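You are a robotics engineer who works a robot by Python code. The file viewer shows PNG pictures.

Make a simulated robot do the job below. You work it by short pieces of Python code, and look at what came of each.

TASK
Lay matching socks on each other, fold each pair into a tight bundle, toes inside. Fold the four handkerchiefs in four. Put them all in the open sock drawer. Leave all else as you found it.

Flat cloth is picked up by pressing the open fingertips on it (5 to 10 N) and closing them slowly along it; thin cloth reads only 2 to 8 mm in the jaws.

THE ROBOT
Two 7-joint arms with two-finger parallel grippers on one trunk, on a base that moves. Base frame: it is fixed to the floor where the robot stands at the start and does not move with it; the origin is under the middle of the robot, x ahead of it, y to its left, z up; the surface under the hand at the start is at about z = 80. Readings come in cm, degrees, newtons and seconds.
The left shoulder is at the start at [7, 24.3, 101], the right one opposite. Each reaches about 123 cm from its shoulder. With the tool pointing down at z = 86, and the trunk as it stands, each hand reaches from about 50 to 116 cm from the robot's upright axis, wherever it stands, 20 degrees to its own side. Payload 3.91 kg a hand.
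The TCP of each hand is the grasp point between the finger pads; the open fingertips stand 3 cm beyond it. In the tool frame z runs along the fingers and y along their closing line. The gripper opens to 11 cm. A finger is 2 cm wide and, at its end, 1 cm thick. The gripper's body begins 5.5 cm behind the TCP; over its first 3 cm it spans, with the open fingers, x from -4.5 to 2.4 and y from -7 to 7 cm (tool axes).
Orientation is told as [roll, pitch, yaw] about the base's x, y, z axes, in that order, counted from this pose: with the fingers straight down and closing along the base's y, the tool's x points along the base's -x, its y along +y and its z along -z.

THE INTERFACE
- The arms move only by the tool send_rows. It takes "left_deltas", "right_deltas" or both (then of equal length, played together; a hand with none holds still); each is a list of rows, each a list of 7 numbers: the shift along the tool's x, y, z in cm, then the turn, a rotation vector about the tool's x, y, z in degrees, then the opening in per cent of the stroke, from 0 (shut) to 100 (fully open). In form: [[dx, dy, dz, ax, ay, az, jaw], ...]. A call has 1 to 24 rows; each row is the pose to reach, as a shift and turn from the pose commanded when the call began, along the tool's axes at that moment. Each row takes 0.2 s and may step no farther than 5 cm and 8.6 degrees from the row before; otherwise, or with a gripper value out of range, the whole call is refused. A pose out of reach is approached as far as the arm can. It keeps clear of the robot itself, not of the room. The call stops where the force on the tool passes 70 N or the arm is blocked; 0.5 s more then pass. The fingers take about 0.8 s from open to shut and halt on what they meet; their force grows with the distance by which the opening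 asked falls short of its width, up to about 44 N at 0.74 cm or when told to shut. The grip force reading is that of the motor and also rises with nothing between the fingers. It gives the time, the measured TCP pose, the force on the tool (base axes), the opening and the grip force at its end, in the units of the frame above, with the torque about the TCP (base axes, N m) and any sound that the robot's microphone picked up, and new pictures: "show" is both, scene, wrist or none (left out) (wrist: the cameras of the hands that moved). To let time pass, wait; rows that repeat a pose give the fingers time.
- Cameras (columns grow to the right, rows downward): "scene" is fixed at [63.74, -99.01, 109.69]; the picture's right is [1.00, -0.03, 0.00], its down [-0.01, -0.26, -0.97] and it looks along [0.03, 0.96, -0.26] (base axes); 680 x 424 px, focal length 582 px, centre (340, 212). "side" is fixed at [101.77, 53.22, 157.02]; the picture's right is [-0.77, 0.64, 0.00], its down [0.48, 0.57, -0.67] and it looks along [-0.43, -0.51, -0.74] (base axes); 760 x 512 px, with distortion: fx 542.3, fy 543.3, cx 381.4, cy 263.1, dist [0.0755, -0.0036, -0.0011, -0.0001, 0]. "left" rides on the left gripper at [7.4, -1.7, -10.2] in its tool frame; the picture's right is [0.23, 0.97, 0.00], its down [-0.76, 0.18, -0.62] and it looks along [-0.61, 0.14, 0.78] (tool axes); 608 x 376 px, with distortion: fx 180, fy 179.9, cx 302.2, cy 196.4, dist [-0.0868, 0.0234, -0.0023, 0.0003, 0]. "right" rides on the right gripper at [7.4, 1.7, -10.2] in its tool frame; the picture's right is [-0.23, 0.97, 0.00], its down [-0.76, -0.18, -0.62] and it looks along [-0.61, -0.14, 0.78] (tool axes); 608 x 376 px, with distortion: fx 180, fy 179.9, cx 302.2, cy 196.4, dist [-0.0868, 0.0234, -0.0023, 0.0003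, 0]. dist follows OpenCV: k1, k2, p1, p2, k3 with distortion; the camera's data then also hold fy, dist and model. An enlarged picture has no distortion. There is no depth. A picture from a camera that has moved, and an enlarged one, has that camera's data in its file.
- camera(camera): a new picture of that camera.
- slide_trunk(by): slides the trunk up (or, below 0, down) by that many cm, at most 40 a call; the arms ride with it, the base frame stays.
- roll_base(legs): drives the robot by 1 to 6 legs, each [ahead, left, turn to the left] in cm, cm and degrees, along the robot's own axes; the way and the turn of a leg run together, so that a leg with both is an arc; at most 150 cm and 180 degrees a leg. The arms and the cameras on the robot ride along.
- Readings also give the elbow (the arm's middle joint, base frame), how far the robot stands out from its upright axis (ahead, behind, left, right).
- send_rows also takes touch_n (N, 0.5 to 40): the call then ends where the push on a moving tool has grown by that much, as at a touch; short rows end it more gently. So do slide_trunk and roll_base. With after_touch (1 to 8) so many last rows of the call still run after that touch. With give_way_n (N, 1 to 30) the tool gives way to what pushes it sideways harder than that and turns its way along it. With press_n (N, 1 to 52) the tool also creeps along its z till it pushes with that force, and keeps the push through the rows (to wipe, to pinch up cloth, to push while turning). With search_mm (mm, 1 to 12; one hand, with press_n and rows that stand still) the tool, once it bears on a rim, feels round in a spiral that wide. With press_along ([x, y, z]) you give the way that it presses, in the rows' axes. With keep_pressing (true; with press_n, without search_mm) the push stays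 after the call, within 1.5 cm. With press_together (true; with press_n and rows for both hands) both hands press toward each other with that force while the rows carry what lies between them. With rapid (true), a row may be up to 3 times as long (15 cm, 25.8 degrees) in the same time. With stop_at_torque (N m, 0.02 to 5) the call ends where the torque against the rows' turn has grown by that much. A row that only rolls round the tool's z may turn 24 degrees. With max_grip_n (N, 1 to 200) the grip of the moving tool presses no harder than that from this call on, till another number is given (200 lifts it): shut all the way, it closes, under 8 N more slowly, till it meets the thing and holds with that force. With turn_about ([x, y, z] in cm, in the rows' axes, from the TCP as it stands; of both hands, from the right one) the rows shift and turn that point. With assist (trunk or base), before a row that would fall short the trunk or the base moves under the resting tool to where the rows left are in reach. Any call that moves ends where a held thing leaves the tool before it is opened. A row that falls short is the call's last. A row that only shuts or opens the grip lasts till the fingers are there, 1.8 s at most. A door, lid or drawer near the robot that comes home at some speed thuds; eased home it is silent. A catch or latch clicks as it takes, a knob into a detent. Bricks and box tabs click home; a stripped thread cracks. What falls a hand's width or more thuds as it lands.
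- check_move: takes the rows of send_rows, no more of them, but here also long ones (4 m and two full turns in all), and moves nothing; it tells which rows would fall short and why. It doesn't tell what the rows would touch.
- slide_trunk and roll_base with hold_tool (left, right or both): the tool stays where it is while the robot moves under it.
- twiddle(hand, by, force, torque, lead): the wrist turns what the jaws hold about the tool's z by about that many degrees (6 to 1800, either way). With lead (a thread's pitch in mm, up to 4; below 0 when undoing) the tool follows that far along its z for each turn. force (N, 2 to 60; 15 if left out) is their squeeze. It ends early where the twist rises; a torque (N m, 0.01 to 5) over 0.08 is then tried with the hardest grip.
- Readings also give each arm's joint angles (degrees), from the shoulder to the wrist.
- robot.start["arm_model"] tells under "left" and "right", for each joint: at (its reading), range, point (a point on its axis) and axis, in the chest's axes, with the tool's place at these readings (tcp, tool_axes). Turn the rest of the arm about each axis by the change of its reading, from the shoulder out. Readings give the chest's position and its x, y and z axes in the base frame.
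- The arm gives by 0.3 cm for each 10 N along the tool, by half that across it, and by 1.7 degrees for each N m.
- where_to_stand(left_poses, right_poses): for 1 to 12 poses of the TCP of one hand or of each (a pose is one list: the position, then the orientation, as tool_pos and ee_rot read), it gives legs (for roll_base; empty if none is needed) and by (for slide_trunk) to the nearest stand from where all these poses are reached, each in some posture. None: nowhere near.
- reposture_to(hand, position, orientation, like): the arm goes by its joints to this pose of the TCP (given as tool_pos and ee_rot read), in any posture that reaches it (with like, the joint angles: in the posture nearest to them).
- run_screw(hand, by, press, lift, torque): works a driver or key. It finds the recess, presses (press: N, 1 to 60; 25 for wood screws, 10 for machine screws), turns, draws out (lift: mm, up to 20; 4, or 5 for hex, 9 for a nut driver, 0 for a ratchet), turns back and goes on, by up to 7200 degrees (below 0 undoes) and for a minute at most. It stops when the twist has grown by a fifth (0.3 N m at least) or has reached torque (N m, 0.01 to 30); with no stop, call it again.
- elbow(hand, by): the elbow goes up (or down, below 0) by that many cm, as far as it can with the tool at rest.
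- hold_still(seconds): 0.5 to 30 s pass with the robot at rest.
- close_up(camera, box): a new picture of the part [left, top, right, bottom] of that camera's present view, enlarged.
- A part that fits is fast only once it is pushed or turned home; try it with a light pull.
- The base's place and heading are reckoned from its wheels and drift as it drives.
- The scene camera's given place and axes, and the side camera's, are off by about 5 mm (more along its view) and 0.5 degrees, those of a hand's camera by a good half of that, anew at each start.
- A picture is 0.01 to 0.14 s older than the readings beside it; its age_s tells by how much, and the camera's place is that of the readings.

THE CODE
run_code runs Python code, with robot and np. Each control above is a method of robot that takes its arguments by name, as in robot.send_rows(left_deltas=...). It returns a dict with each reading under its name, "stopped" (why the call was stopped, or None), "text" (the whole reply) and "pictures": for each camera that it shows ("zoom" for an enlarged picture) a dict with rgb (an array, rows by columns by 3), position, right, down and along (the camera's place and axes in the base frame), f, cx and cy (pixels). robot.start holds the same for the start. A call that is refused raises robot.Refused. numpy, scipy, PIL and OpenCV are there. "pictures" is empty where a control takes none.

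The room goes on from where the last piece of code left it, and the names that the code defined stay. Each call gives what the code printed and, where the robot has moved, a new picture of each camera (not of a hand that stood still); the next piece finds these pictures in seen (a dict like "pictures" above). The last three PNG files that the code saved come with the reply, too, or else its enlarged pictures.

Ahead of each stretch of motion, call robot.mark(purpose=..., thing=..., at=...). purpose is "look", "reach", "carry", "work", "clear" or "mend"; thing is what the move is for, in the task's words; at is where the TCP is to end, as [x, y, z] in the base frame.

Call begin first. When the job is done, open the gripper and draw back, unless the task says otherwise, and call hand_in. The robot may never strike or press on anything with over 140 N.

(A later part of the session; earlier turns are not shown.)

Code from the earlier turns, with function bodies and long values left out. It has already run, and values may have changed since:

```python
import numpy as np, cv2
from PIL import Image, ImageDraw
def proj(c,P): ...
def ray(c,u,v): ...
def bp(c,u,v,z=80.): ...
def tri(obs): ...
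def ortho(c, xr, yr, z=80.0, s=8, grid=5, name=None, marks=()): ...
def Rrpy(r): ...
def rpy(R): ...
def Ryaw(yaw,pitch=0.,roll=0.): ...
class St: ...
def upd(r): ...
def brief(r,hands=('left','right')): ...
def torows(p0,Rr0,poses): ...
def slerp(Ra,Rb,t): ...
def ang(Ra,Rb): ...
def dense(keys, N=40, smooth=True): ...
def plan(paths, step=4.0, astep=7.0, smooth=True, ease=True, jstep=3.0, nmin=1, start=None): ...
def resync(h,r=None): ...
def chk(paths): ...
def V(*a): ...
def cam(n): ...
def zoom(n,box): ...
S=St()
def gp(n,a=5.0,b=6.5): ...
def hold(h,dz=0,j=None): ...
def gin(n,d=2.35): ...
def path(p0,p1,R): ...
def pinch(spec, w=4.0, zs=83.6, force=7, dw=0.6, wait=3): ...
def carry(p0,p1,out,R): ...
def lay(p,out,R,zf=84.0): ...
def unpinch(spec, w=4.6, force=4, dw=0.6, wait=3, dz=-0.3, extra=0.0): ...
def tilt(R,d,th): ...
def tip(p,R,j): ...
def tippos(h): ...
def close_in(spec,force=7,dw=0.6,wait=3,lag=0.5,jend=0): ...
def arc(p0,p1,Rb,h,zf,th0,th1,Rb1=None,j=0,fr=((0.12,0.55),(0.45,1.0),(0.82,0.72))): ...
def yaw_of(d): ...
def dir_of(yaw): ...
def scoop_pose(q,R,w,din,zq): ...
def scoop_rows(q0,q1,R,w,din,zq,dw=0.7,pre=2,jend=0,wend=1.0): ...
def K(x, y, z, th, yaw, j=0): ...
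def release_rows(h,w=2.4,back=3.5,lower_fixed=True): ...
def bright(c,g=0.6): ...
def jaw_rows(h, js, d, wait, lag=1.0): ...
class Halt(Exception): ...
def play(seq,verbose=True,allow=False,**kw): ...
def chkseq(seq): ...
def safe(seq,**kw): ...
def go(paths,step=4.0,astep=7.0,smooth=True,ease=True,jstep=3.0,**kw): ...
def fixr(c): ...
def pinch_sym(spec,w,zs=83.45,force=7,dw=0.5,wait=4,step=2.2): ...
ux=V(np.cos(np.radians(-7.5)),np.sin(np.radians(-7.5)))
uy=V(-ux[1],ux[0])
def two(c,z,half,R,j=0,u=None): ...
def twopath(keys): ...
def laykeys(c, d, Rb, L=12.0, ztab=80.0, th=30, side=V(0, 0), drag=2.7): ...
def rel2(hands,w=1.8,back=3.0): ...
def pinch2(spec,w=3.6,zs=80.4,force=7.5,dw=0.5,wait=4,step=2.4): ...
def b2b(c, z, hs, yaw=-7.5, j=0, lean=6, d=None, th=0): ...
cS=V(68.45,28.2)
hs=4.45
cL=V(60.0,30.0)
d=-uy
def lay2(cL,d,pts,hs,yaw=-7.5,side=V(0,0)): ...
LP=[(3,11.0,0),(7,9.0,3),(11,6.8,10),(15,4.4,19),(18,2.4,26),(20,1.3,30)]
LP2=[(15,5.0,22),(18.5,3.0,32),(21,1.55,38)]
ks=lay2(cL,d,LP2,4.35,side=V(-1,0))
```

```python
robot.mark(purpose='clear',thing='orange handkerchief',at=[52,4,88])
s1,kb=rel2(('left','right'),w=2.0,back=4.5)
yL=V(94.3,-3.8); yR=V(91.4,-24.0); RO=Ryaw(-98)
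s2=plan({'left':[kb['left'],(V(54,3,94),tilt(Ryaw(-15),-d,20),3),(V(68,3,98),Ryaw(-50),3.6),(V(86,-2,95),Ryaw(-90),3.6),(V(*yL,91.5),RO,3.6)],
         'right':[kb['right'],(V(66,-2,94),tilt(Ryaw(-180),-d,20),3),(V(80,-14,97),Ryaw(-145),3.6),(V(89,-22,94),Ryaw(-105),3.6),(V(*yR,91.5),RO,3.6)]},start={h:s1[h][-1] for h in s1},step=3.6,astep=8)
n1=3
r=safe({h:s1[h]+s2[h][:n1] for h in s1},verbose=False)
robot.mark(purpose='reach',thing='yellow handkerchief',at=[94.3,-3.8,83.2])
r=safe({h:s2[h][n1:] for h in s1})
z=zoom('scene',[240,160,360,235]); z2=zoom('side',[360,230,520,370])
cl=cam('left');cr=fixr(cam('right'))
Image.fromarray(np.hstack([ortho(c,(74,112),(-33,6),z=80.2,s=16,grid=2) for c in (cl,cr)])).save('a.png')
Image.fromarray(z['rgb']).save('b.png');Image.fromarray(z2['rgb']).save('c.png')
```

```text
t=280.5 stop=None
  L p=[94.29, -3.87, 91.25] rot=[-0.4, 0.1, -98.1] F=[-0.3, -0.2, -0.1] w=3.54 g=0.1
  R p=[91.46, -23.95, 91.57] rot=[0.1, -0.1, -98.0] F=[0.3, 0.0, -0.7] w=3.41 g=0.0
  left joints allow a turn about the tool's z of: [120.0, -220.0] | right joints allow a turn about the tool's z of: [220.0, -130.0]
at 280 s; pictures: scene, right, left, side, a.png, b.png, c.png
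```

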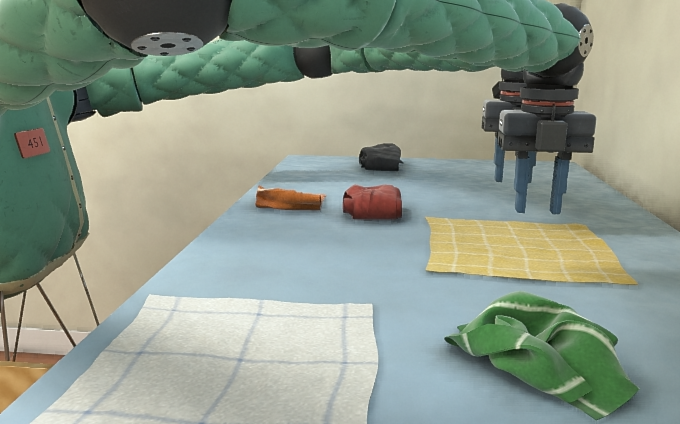

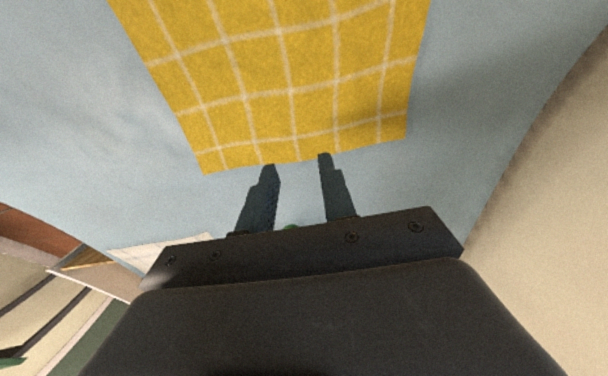

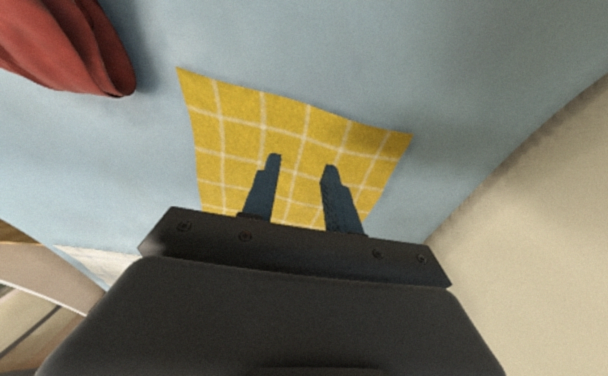

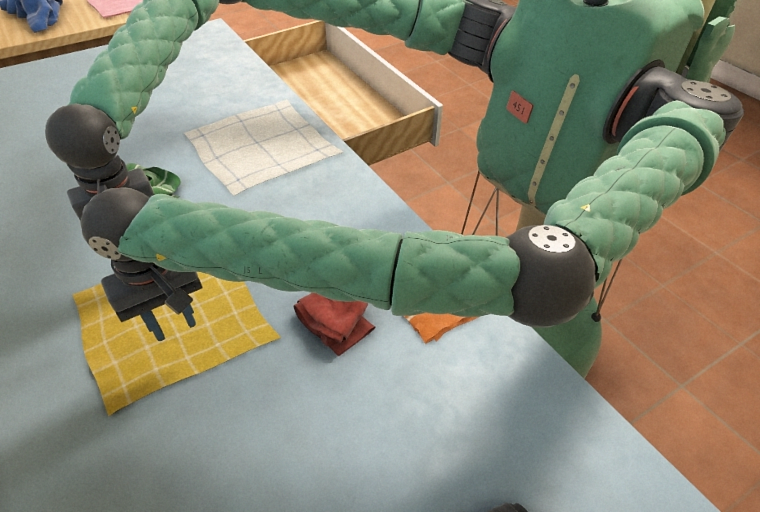

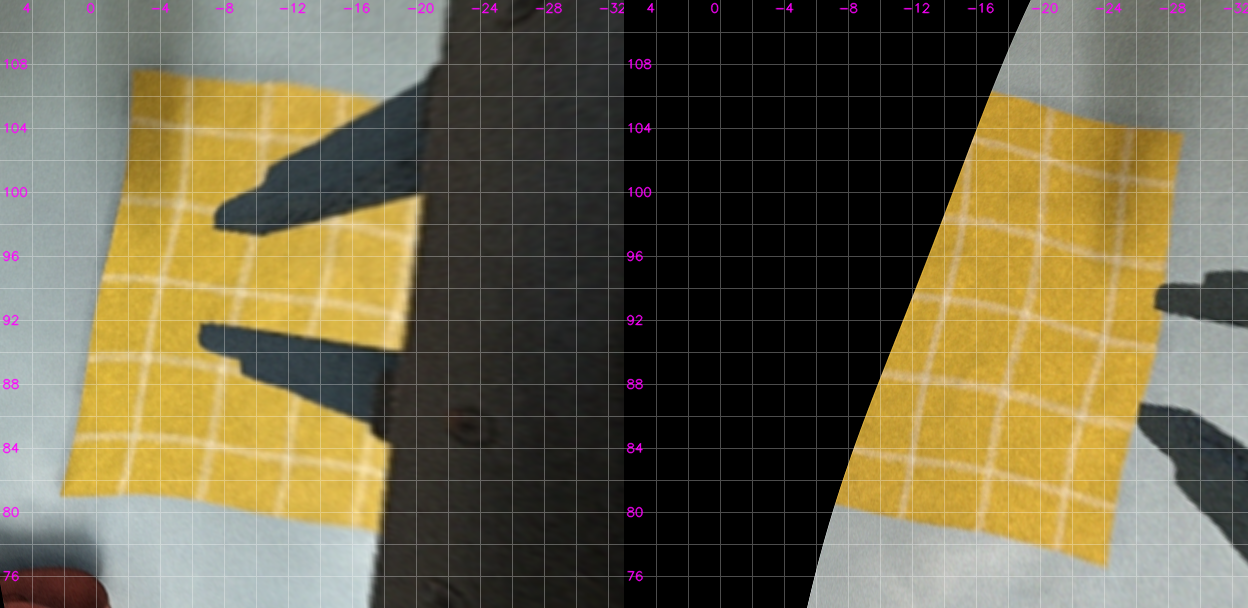

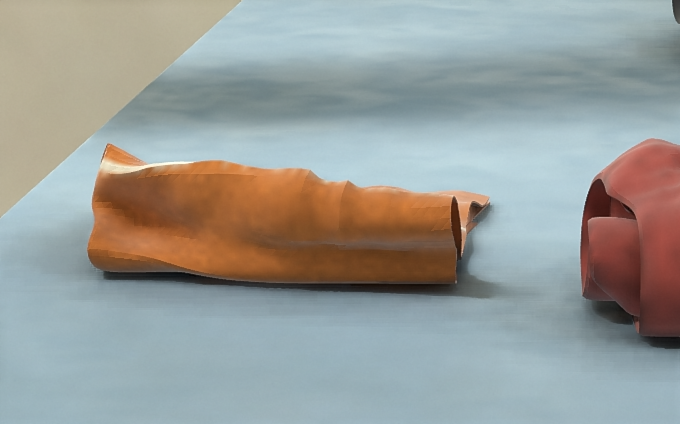

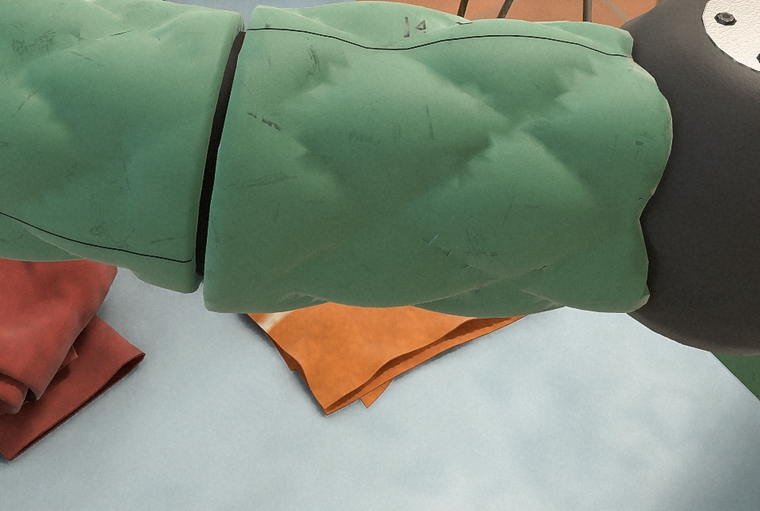

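```python
yL=V(94.2,-3.7); yR=V(90.85,-23.6); RO=Ryaw(-99)
r=pinch2({'left':(yL,RO),'right':(yR,RO)},w=3.4,zs=80.3,force=7.5)
c0=(yL+yR)/2; u0=(yL-yR)/np.linalg.norm(yL-yR); half=np.linalg.norm(yL-yR)/2
robot.mark(purpose='work',thing='yellow handkerchief: fold in half',at=[63,-6.5,84])
RO=Ryaw(-97.5); cs=V(79.5,-18.8)
ks=[two(c0,86,half,Ryaw(-99),u=u0),two(c0+V(-0.5,-0.3),92.5,half,RO),two((c0+cs)/2+V(0,-0.8),95,half,RO),two(cs,94.0,half,RO)]
r=go(twopath(ks),step=2.8,verbose=False)
z=zoom('scene',[330,90,530,280])
ks=[two(c,z_,half,R) for c,z_,R in laykeys(cs,-ux,RO,L=12.2,th=34)]
r=go(twopath(ks),step=1.8)
z2=zoom('side',[220,170,420,340])
```

```text
t=284.9 stop=None
  L p=[94.15, -3.76, 83.1] rot=[0.0, 0.1, -99.0] F=[-0.5, -0.5, 7.6] w=0.18 g=44.1
  R p=[90.94, -23.59, 83.11] rot=[0.0, -0.3, -99.0] F=[-0.6, 1.3, 5.7] w=0.18 g=44.1
  left joints allow a turn about the tool's z of: [120.0, -220.0] | right joints allow a turn about the tool's z of: [220.0, -130.0]
t=292.1 stop=None
  L p=[63.02, -6.34, 83.62] rot=[33.8, -0.2, -97.7] F=[-0.8, -2.8, -1.3] w=0.18 g=43.8
  R p=[60.36, -26.46, 83.41] rot=[34.1, 0.0, -97.4] F=[0.7, 3.6, 0.8] w=0.18 g=44.2
  left joints allow a turn about the tool's z of: [210.0, -190.0] | right joints allow a turn about the tool's z of: [180.0, -180.0]
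at 292 s; pictures: scene, right, left, side, 355_zoom.png, 358_zoom.png
```

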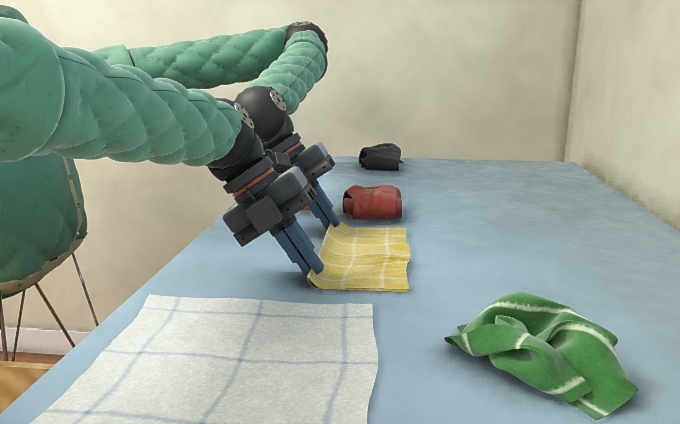

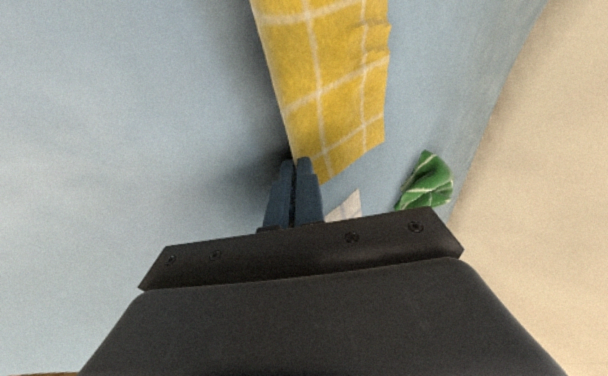

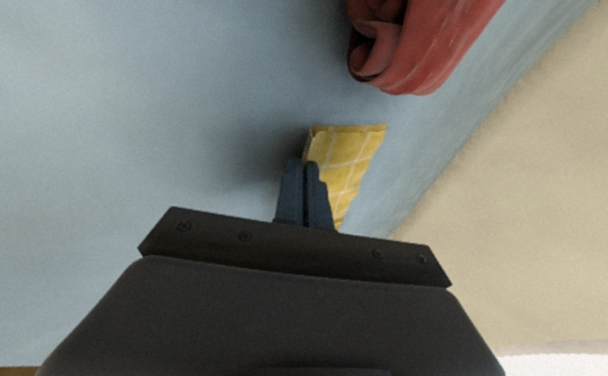

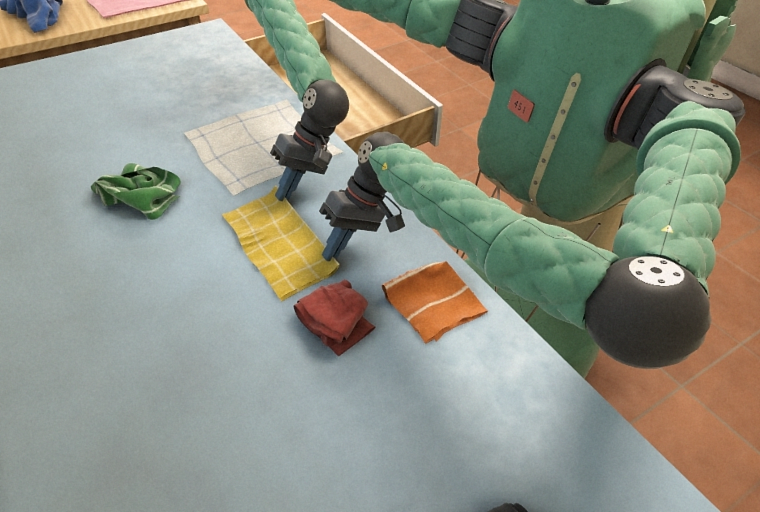

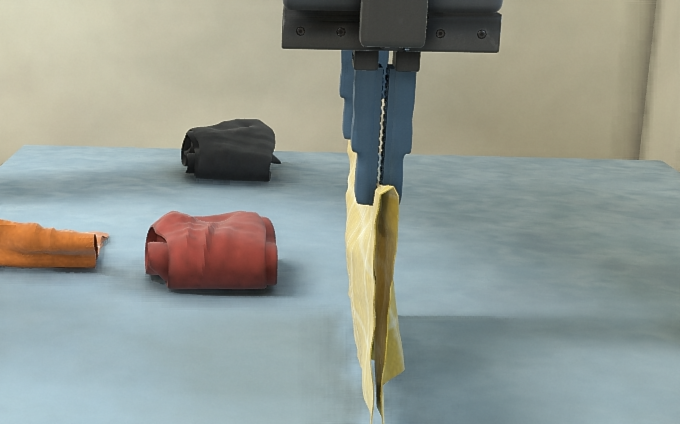

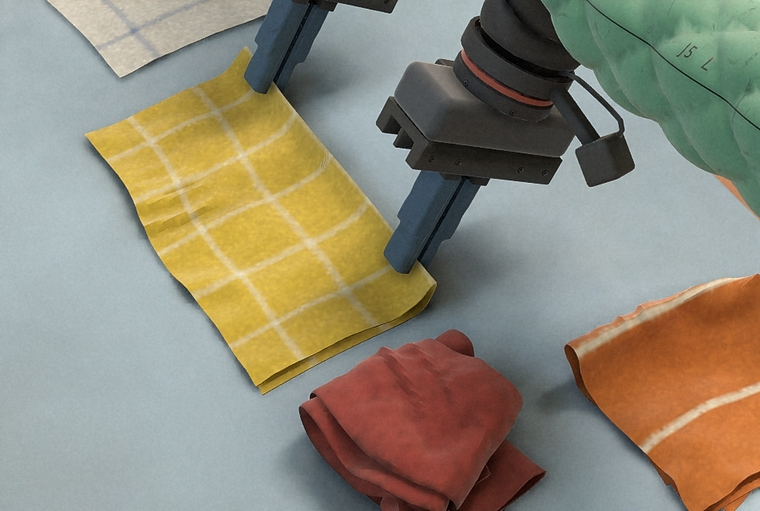

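```python
def b2b(c,z,hs,yaw=-7.5,j=0,lean=8,d=None,th=0,near='left'):
    u=V(np.cos(np.radians(yaw)),np.sin(np.radians(yaw)))
    Rn=tilt(Ryaw(yaw),u,lean); Rf=tilt(Ryaw(yaw-180),-u,lean)
    if th: Rn=tilt(Rn,-d,th); Rf=tilt(Rf,-d,th)
    a,b=tip(V(*(c-hs*u),z),Rn,j),tip(V(*(c+hs*u),z),Rf,j)
    return (a,b) if near=='left' else (b,a)
robot.mark(purpose='clear',thing='yellow handkerchief',at=[63,-16,90])
s1,kb=rel2(('left','right'))
cS=V(68.3,-17.3); hv=b2b(cS,87,4.9,j=5,near='right')
s2=plan({'right':[kb['right'],(V(59,-27,90.5),tilt(Ryaw(-75),ux,14),3),(V(60,-23,91),tilt(Ryaw(-25),ux,8),4.3),hv[1]],
         'left':[kb['left'],(V(66,-6,92),tilt(Ryaw(-115),ux,10),3),(V(75,-11,92),tilt(Ryaw(-170),-ux,4),4.3),hv[0]]},start={h:s1[h][-1] for h in s1},step=3,astep=8)
seq={h:s1[h]+s2[h] for h in s1}
# check the later lay too
ks=[b2b(V(59,-4),92,4.4,near='right')]+[b2b(V(59,-4)+s*d,80+z_,4.4,d=d,th=th,near='right') for s,z_,th in [(11,6.8,10),(21,1.6,42)]]
print(chkseq({'left':seq['left'][::2]+[k[0] for k in ks],'right':seq['right'][::2]+[k[1] for k in ks]}))
r=safe(seq)
cl=cam('left');cr=fixr(cam('right'))
Image.fromarray(np.hstack([ortho(c,(56,82),(-35,1),z=80.5,s=18,grid=2) for c in (cl,cr)])).save('a.png')
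```

```text
True
t=296.7 stop=None
  L p=[73.61, -17.83, 90.02] rot=[0.2, -8.2, 172.3] F=[0.0, -0.2, 0.4] w=4.88 g=0.0
  R p=[63.01, -16.7, 89.79] rot=[0.1, -7.8, -7.4] F=[0.1, 0.3, 0.0] w=4.97 g=0.0
  left joints allow a turn about the tool's z of: [60.0, -310.0] | right joints allow a turn about the tool's z of: [270.0, -70.0]
at 297 s; pictures: scene, right, left, side, a.png
```

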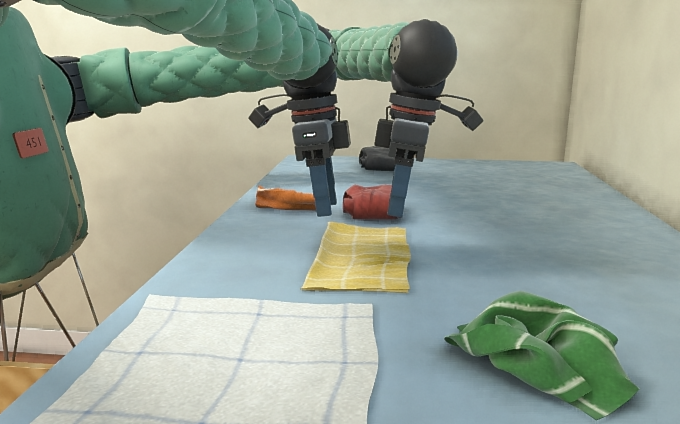

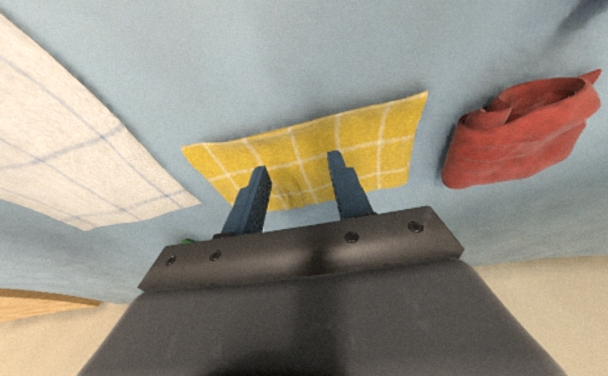

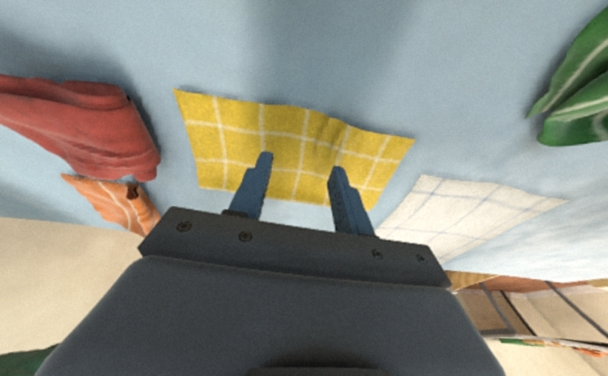

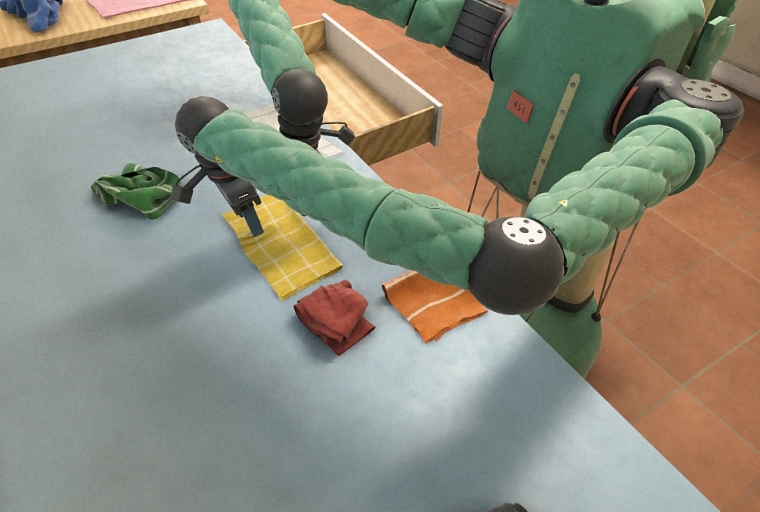

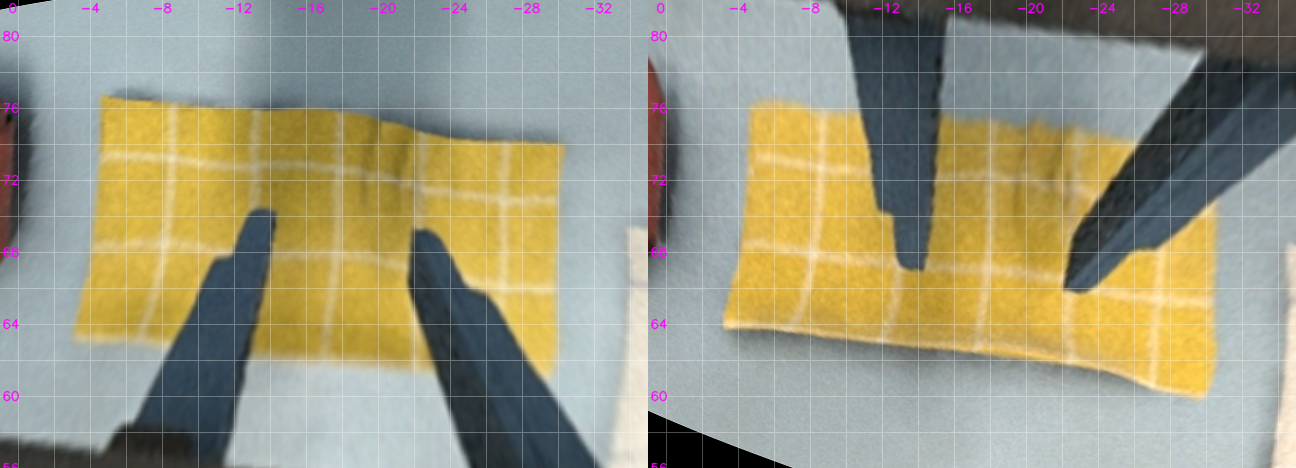

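```python
cS=V(69.05,-17.2); hs=4.6; yw=-5.0
robot.mark(purpose='reach',thing='yellow handkerchief',at=[64.4,-16.8,83.2])
def pinch_b2b(cS,hs,yw,near,w=5.0,force=10):
    go(twopath([b2b(cS,82.2,hs,yaw=yw,j=w,near=near),b2b(cS,80.45,hs,yaw=yw,j=w,near=near)]),step=2.4,verbose=False)
    js=list(np.arange(w-0.53,1.19,-0.53))+[0,0]
    return play({h:jaw_rows(h,js,V(0,0),5) for h in ('left','right')},press_n=force)
r=pinch_b2b(cS,hs,yw,'right')
zl=zoom('left',[130,70,480,250]);zr=zoom('right',[130,70,480,250]); z=zoom('scene',[280,200,440,300])
```

```text
t=306.1 stop=None
  L p=[73.96, -17.5, 83.22] rot=[-0.1, -8.1, 175.1] F=[-1.3, -0.2, 10.5] w=0.33 g=6.7
  R p=[64.1, -16.82, 83.24] rot=[0.1, -8.1, -4.9] F=[4.3, -0.8, 12.0] w=0.4 g=8.9
  left joints allow a turn about the tool's z of: [60.0, -310.0] | right joints allow a turn about the tool's z of: [270.0, -70.0]
at 306 s; pictures: scene, right, left, side, 369_zoom.png, 370_zoom.png, 371_zoom.png
```

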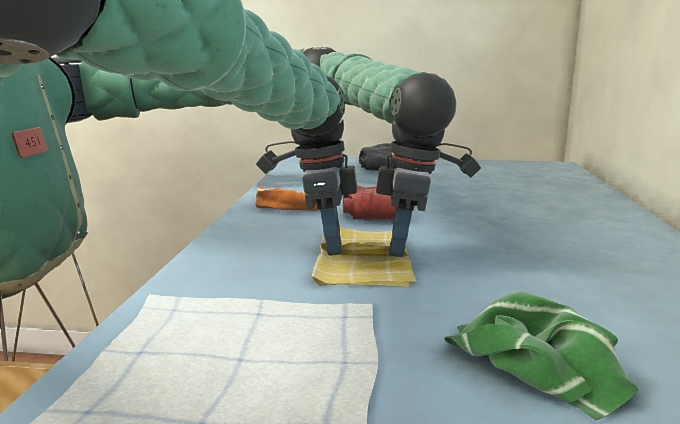

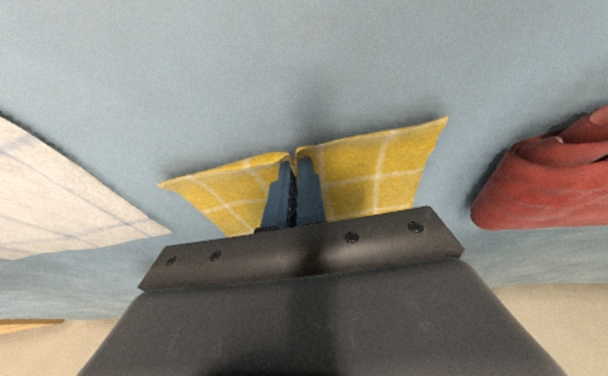

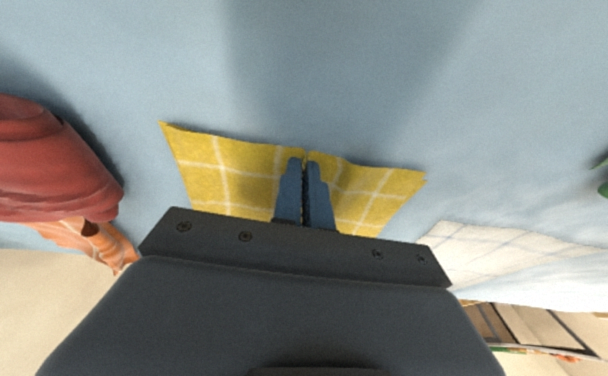

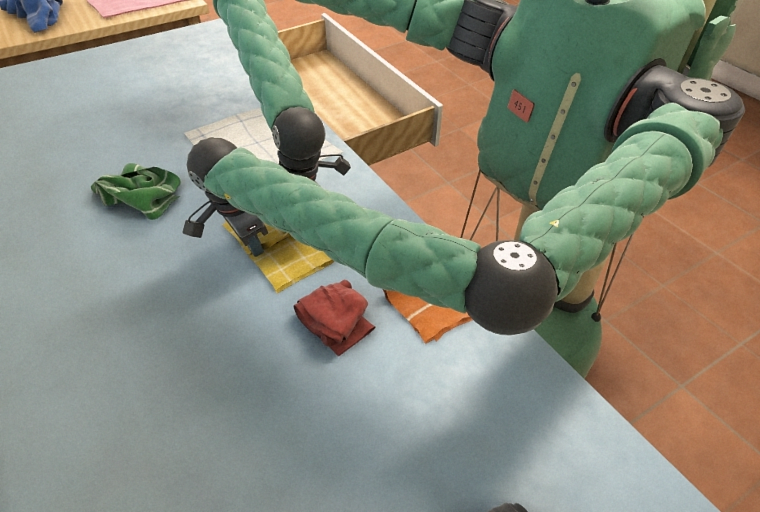

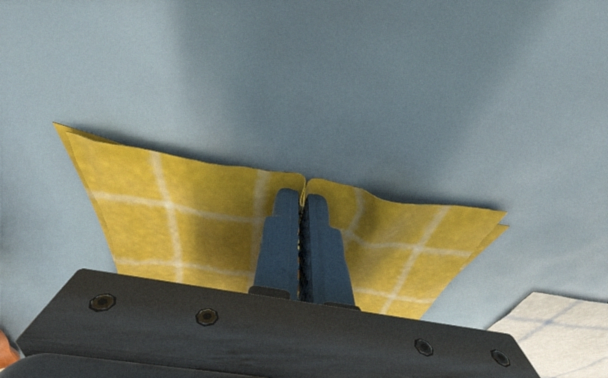

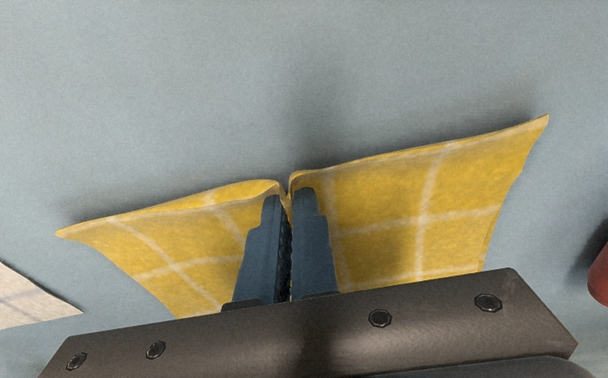

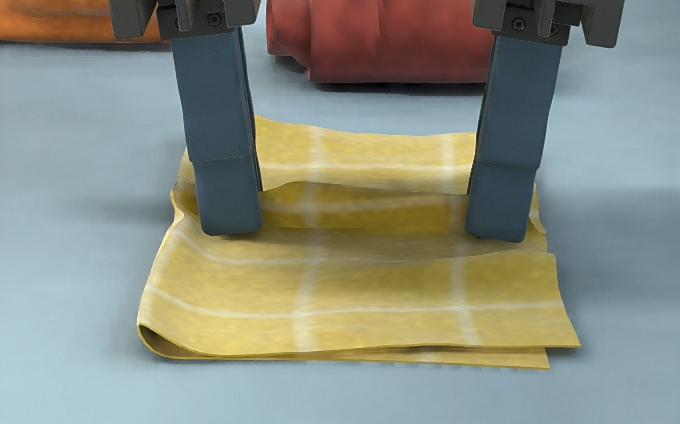

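```python
robot.mark(purpose='work',thing='yellow handkerchief: fold in four',at=[52.5,-26,84])
cL=V(59.5,-5.0); hs=4.5; N='right'
r=go(twopath([b2b(cS,85,hs,yaw=yw,near=N),b2b(cS+V(-0.7,0.5),91.3,hs,yaw=yw,near=N),b2b(cS+V(-6,6),93.5,hs,near=N),b2b(cL,93.2,hs,near=N)]),step=2.4,verbose=False)
z=zoom('scene',[220,110,420,260])
LP=[(3,11.5,0),(7,9.6,5),(11,7.4,14),(15,5.2,26),(18.5,3.1,37),(21,1.6,44)]
ks=[b2b(cL+s*d,80+z_,hs,d=d,th=th,near=N) for s,z_,th in LP]
r=go(twopath(ks),step=1.8,astep=5)
zr=zoom('right',[200,40,450,220]); z2=zoom('side',[260,160,420,300])
```

```text
t=313.3 stop=None
  L p=[61.25, -28.48, 83.73] rot=[-44.0, -5.8, 177.9] F=[0.7, 0.1, -0.5] w=0.31 g=4.8
  R p=[51.58, -27.32, 83.69] rot=[44.3, -5.9, -13.1] F=[0.4, 1.3, -0.4] w=0.24 g=43.3
  left joints allow a turn about the tool's z of: [70.0, -50.0] | right joints allow a turn about the tool's z of: [290.0, -40.0]
at 313 s; pictures: scene, right, left, side, 375_zoom.png, 378_zoom.png, 379_zoom.png
```

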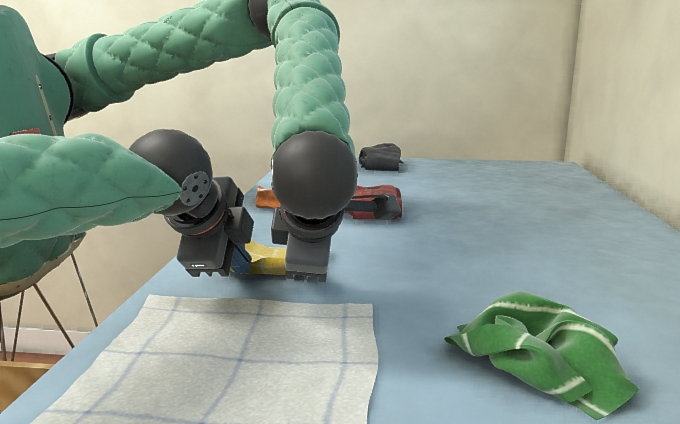

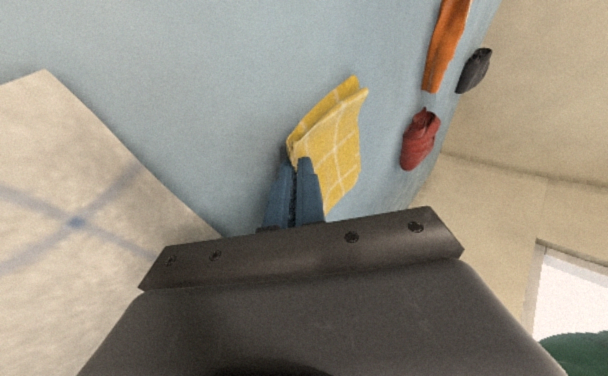

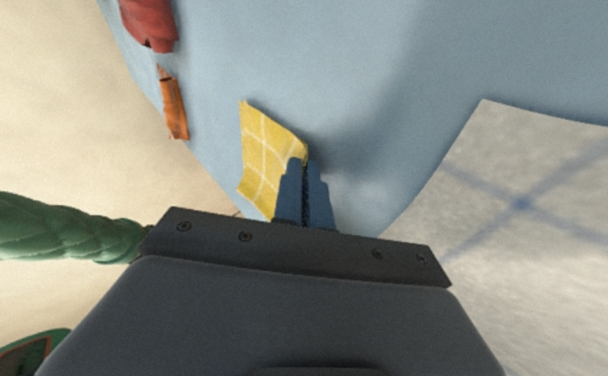

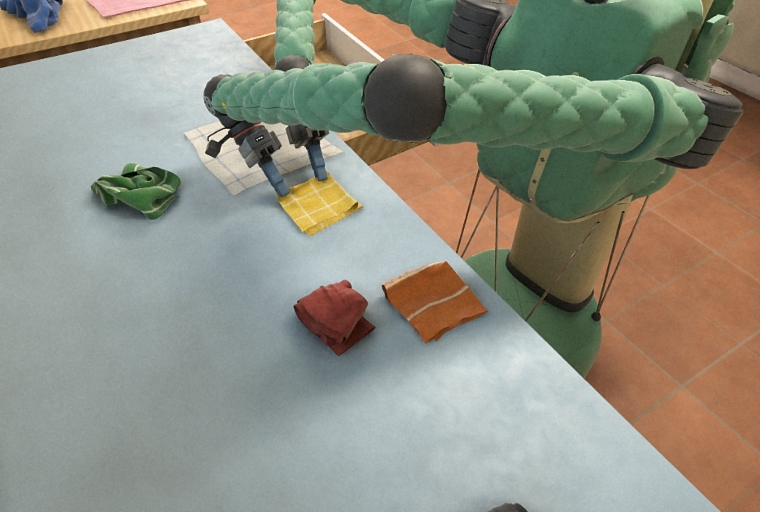

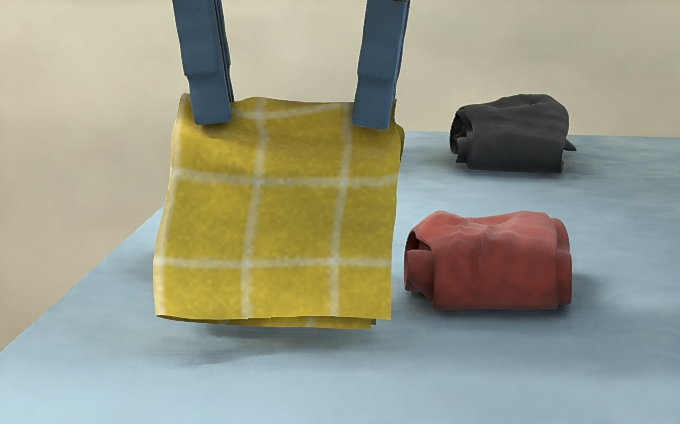

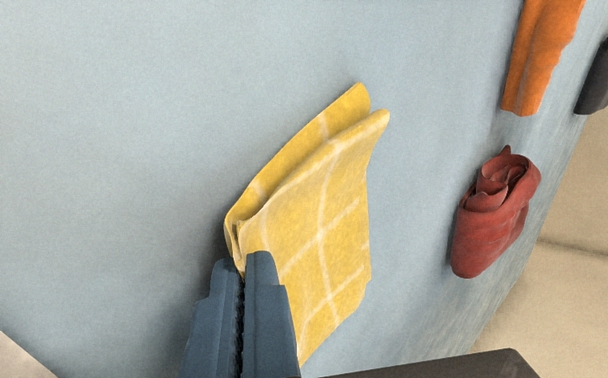

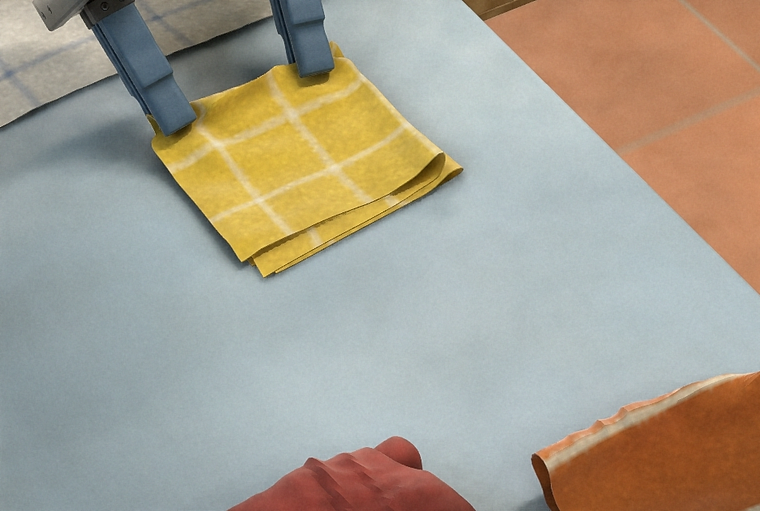

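```python
def test_lay(cS,cL,d,near,th=42):
    ks=[b2b(cS,90,4.5,near=near),b2b(cS,80.3,4.5,near=near),b2b(cL,93,4.5,near=near)]+[b2b(cL+s*d,80+z_,4.5,d=d,th=t,near=near) for s,z_,t in [(11,7.4,14),(18.5,3.1,th-6),(21,1.6,th)]]
    e=ks[-1]; ks.append(tuple((p-4.5*R[:,2],R,j) for p,R,j in e))
    return chkseq(twopath(ks))
print(test_lay(V(77.5,-18),V(75,-7),d,'right'))
print(test_lay(V(77.5,-18),V(75,-7),d,'right',34))
print(test_lay(V(87,2),V(87,4),d,'right',40))
print(test_lay(V(77.5,-18),V(74,-27),-d,'right',42))
```

```text
CHECK: left hand would fall short: row 7 (row 7: joint 2, 6 at its end (1 is at the shoulder); short by 3.5 cm and 0.0 degrees; no clear posture reaches the last pose from here; it does with the base 10.0 cm ahead and 0.0 to the left; it does with the tool turned by [-1.0, -11.0, -10.0] degrees about the base axes; with assist the robot looks for a place from which the rows are in reach)
False
True
True
True
at 313 s; pictures: scene, side
```

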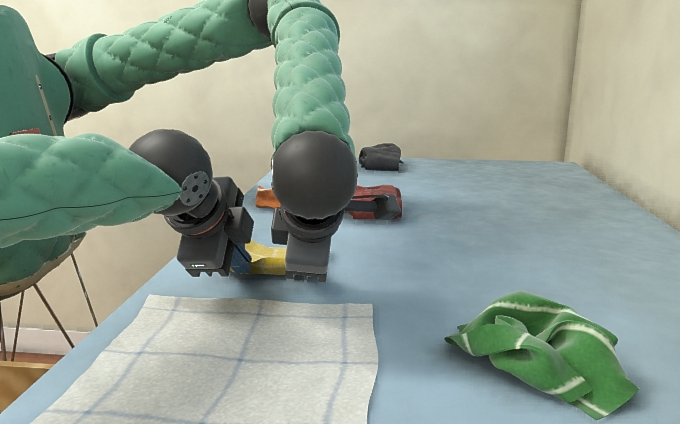

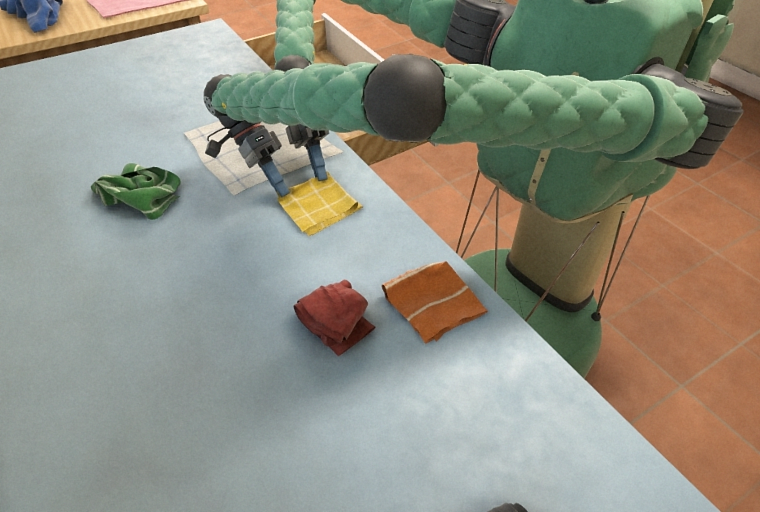

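```python
robot.mark(purpose='clear',thing='yellow handkerchief',at=[52,-30,88])
s1,kb=rel2(('left','right'),w=2.0,back=3.5)
wL=V(55.2,-37.3); wR=V(53.6,-57.6); RW=Ryaw(-95)
s2=plan({'left':[kb['left'],(V(63,-30,91.5),tilt(Ryaw(-175),-d,25),3),(V(60,-33,92.5),tilt(Ryaw(-130),-d,6),3.4),(V(*wL,91.5),RW,3.4)],
         'right':[kb['right'],(V(51,-38,92),tilt(Ryaw(-15),-d,28),3),(V(52,-53,93),tilt(Ryaw(-60),-d,8),3.4),(V(*wR,91.5),RW,3.4)]},start={h:s1[h][-1] for h in s1},step=3.2,astep=8)
seq={h:s1[h]+s2[h] for h in s1}
ok=chkseq({'left':seq['left']+[(V(*wL,83),RW,3.4),(V(*wL,97),RW,3.4),(V(88,-9,97),RW,3.4)],'right':seq['right']+[(V(*wR,83),RW,3.4),(V(*wR,97),RW,3.4),(V(85.5,-29,97),RW,3.4)]})
if ok:
    r=play({h:seq[h][:5] for h in seq},verbose=False)
    robot.mark(purpose='reach',thing='white handkerchief',at=[55.2,-37.3,83.2])
    r=play({h:seq[h][5:] for h in seq})
    print(S.q)
    cl=cam('left');cr=fixr(cam('right'))
    Image.fromarray(np.hstack([ortho(c,(36,72),(-66,-28),z=80.2,s=16,grid=2) for c in (cl,cr)])).save('a.png')
```

```text
t=318.8 stop=None
  L p=[55.13, -37.25, 91.52] rot=[-0.2, 0.0, -95.0] F=[0.2, -0.6, 0.3] w=3.5 g=0.1
  R p=[53.57, -57.6, 91.45] rot=[0.0, 0.0, -95.0] F=[0.1, 0.2, -0.3] w=3.23 g=0.1
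  left joints allow a turn about the tool's z of: [170.0, -90.0] | right joints allow a turn about the tool's z of: [220.0, -110.0]
{'left': [121.3, -10.6, -107.3, 91.8, 122.1, -68.5, -3.5], 'right': [109.1, 92.1, -96.4, 121.8, -84.3, 101.0, -54.7]}
at 319 s; pictures: scene, right, left, side, a.png
```

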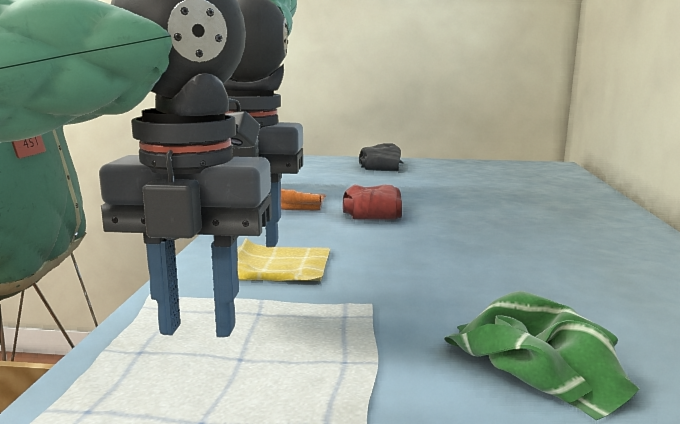

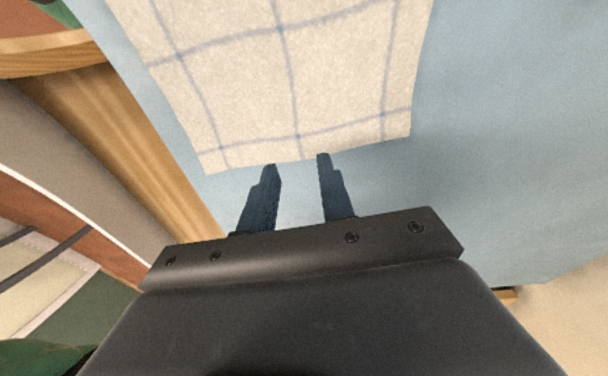

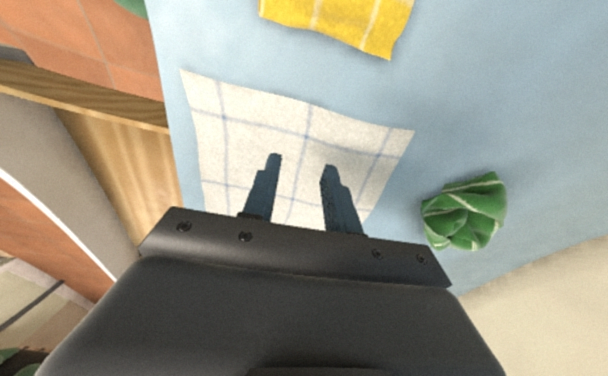

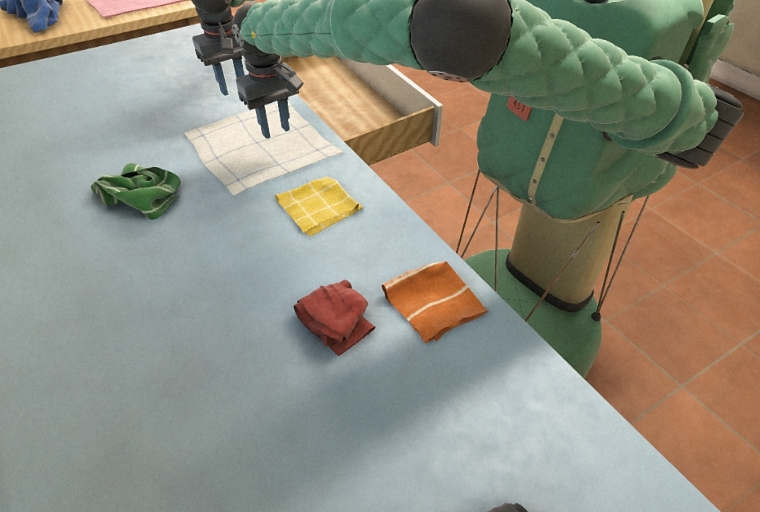

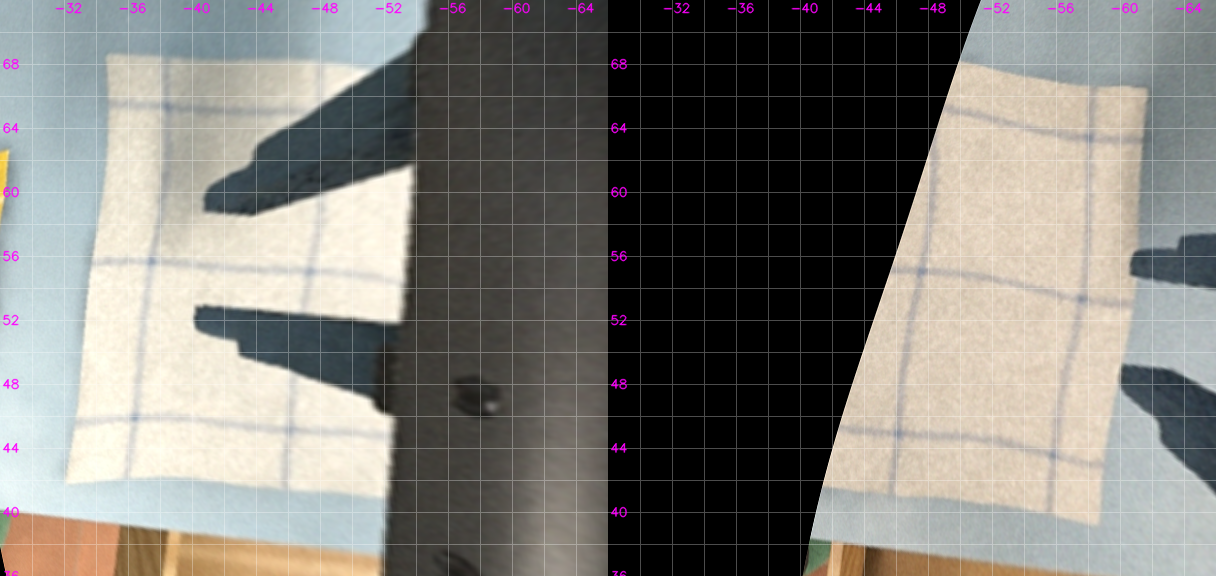

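```python
Pg_left=zoom('left',[400,155,530,265]); Pdr_l=seen['left']; Pdr_r=fixr(seen['right'])
wL=V(55.3,-37.0); wR=V(53.25,-57.3); RW=Ryaw(-95.5)
r=pinch2({'left':(wL,RW),'right':(wR,RW)},w=3.4,zs=80.3,force=7.5)
c0=(wL+wR)/2; u0=(wL-wR)/np.linalg.norm(wL-wR); half=np.linalg.norm(wL-wR)/2-0.12
robot.mark(purpose='work',thing='white handkerchief: fold in half',at=[72,-7,84])
cs=V(89,-19.5)
ks=[two(c0,86,half,RW,u=u0),two(c0+V(0.5,0.5),93,half,RW,u=u0),two(V(62,-38),97,half,Ryaw(-96.5)),two(V(77,-23),96.5,half,RO),two(cs,94.0,half,RO)]
r=go(twopath(ks),step=3.0,verbose=False)
z=zoom('scene',[400,90,620,290])
ks=[two(c,z_,half,R) for c,z_,R in laykeys(cs,-ux,RO,L=12.2,th=34)]
r=go(twopath(ks),step=1.8)
z2=zoom('side',[150,180,350,350])
```

```text
t=322.9 stop=None
  L p=[55.26, -36.99, 83.08] rot=[0.2, -0.1, -95.7] F=[0.2, -0.3, 7.2] w=0.18 g=43.9
  R p=[53.19, -57.3, 83.1] rot=[-0.1, 0.0, -95.5] F=[-0.3, -0.4, 7.1] w=0.18 g=44.2
  left joints allow a turn about the tool's z of: [170.0, -80.0] | right joints allow a turn about the tool's z of: [220.0, -110.0]
t=331.5 stop=None
  L p=[72.53, -7.09, 83.19] rot=[33.8, -0.4, -97.7] F=[-0.6, -0.6, -1.5] w=0.18 g=44.0
  R p=[69.89, -27.15, 83.45] rot=[34.0, 0.2, -97.5] F=[0.4, 1.2, 0.7] w=0.18 g=44.6
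  left joints allow a turn about the tool's z of: [190.0, -220.0] | right joints allow a turn about the tool's z of: [190.0, -170.0]
at 331 s; pictures: scene, right, left, side, 392_zoom.png, 398_zoom.png, 401_zoom.png
```

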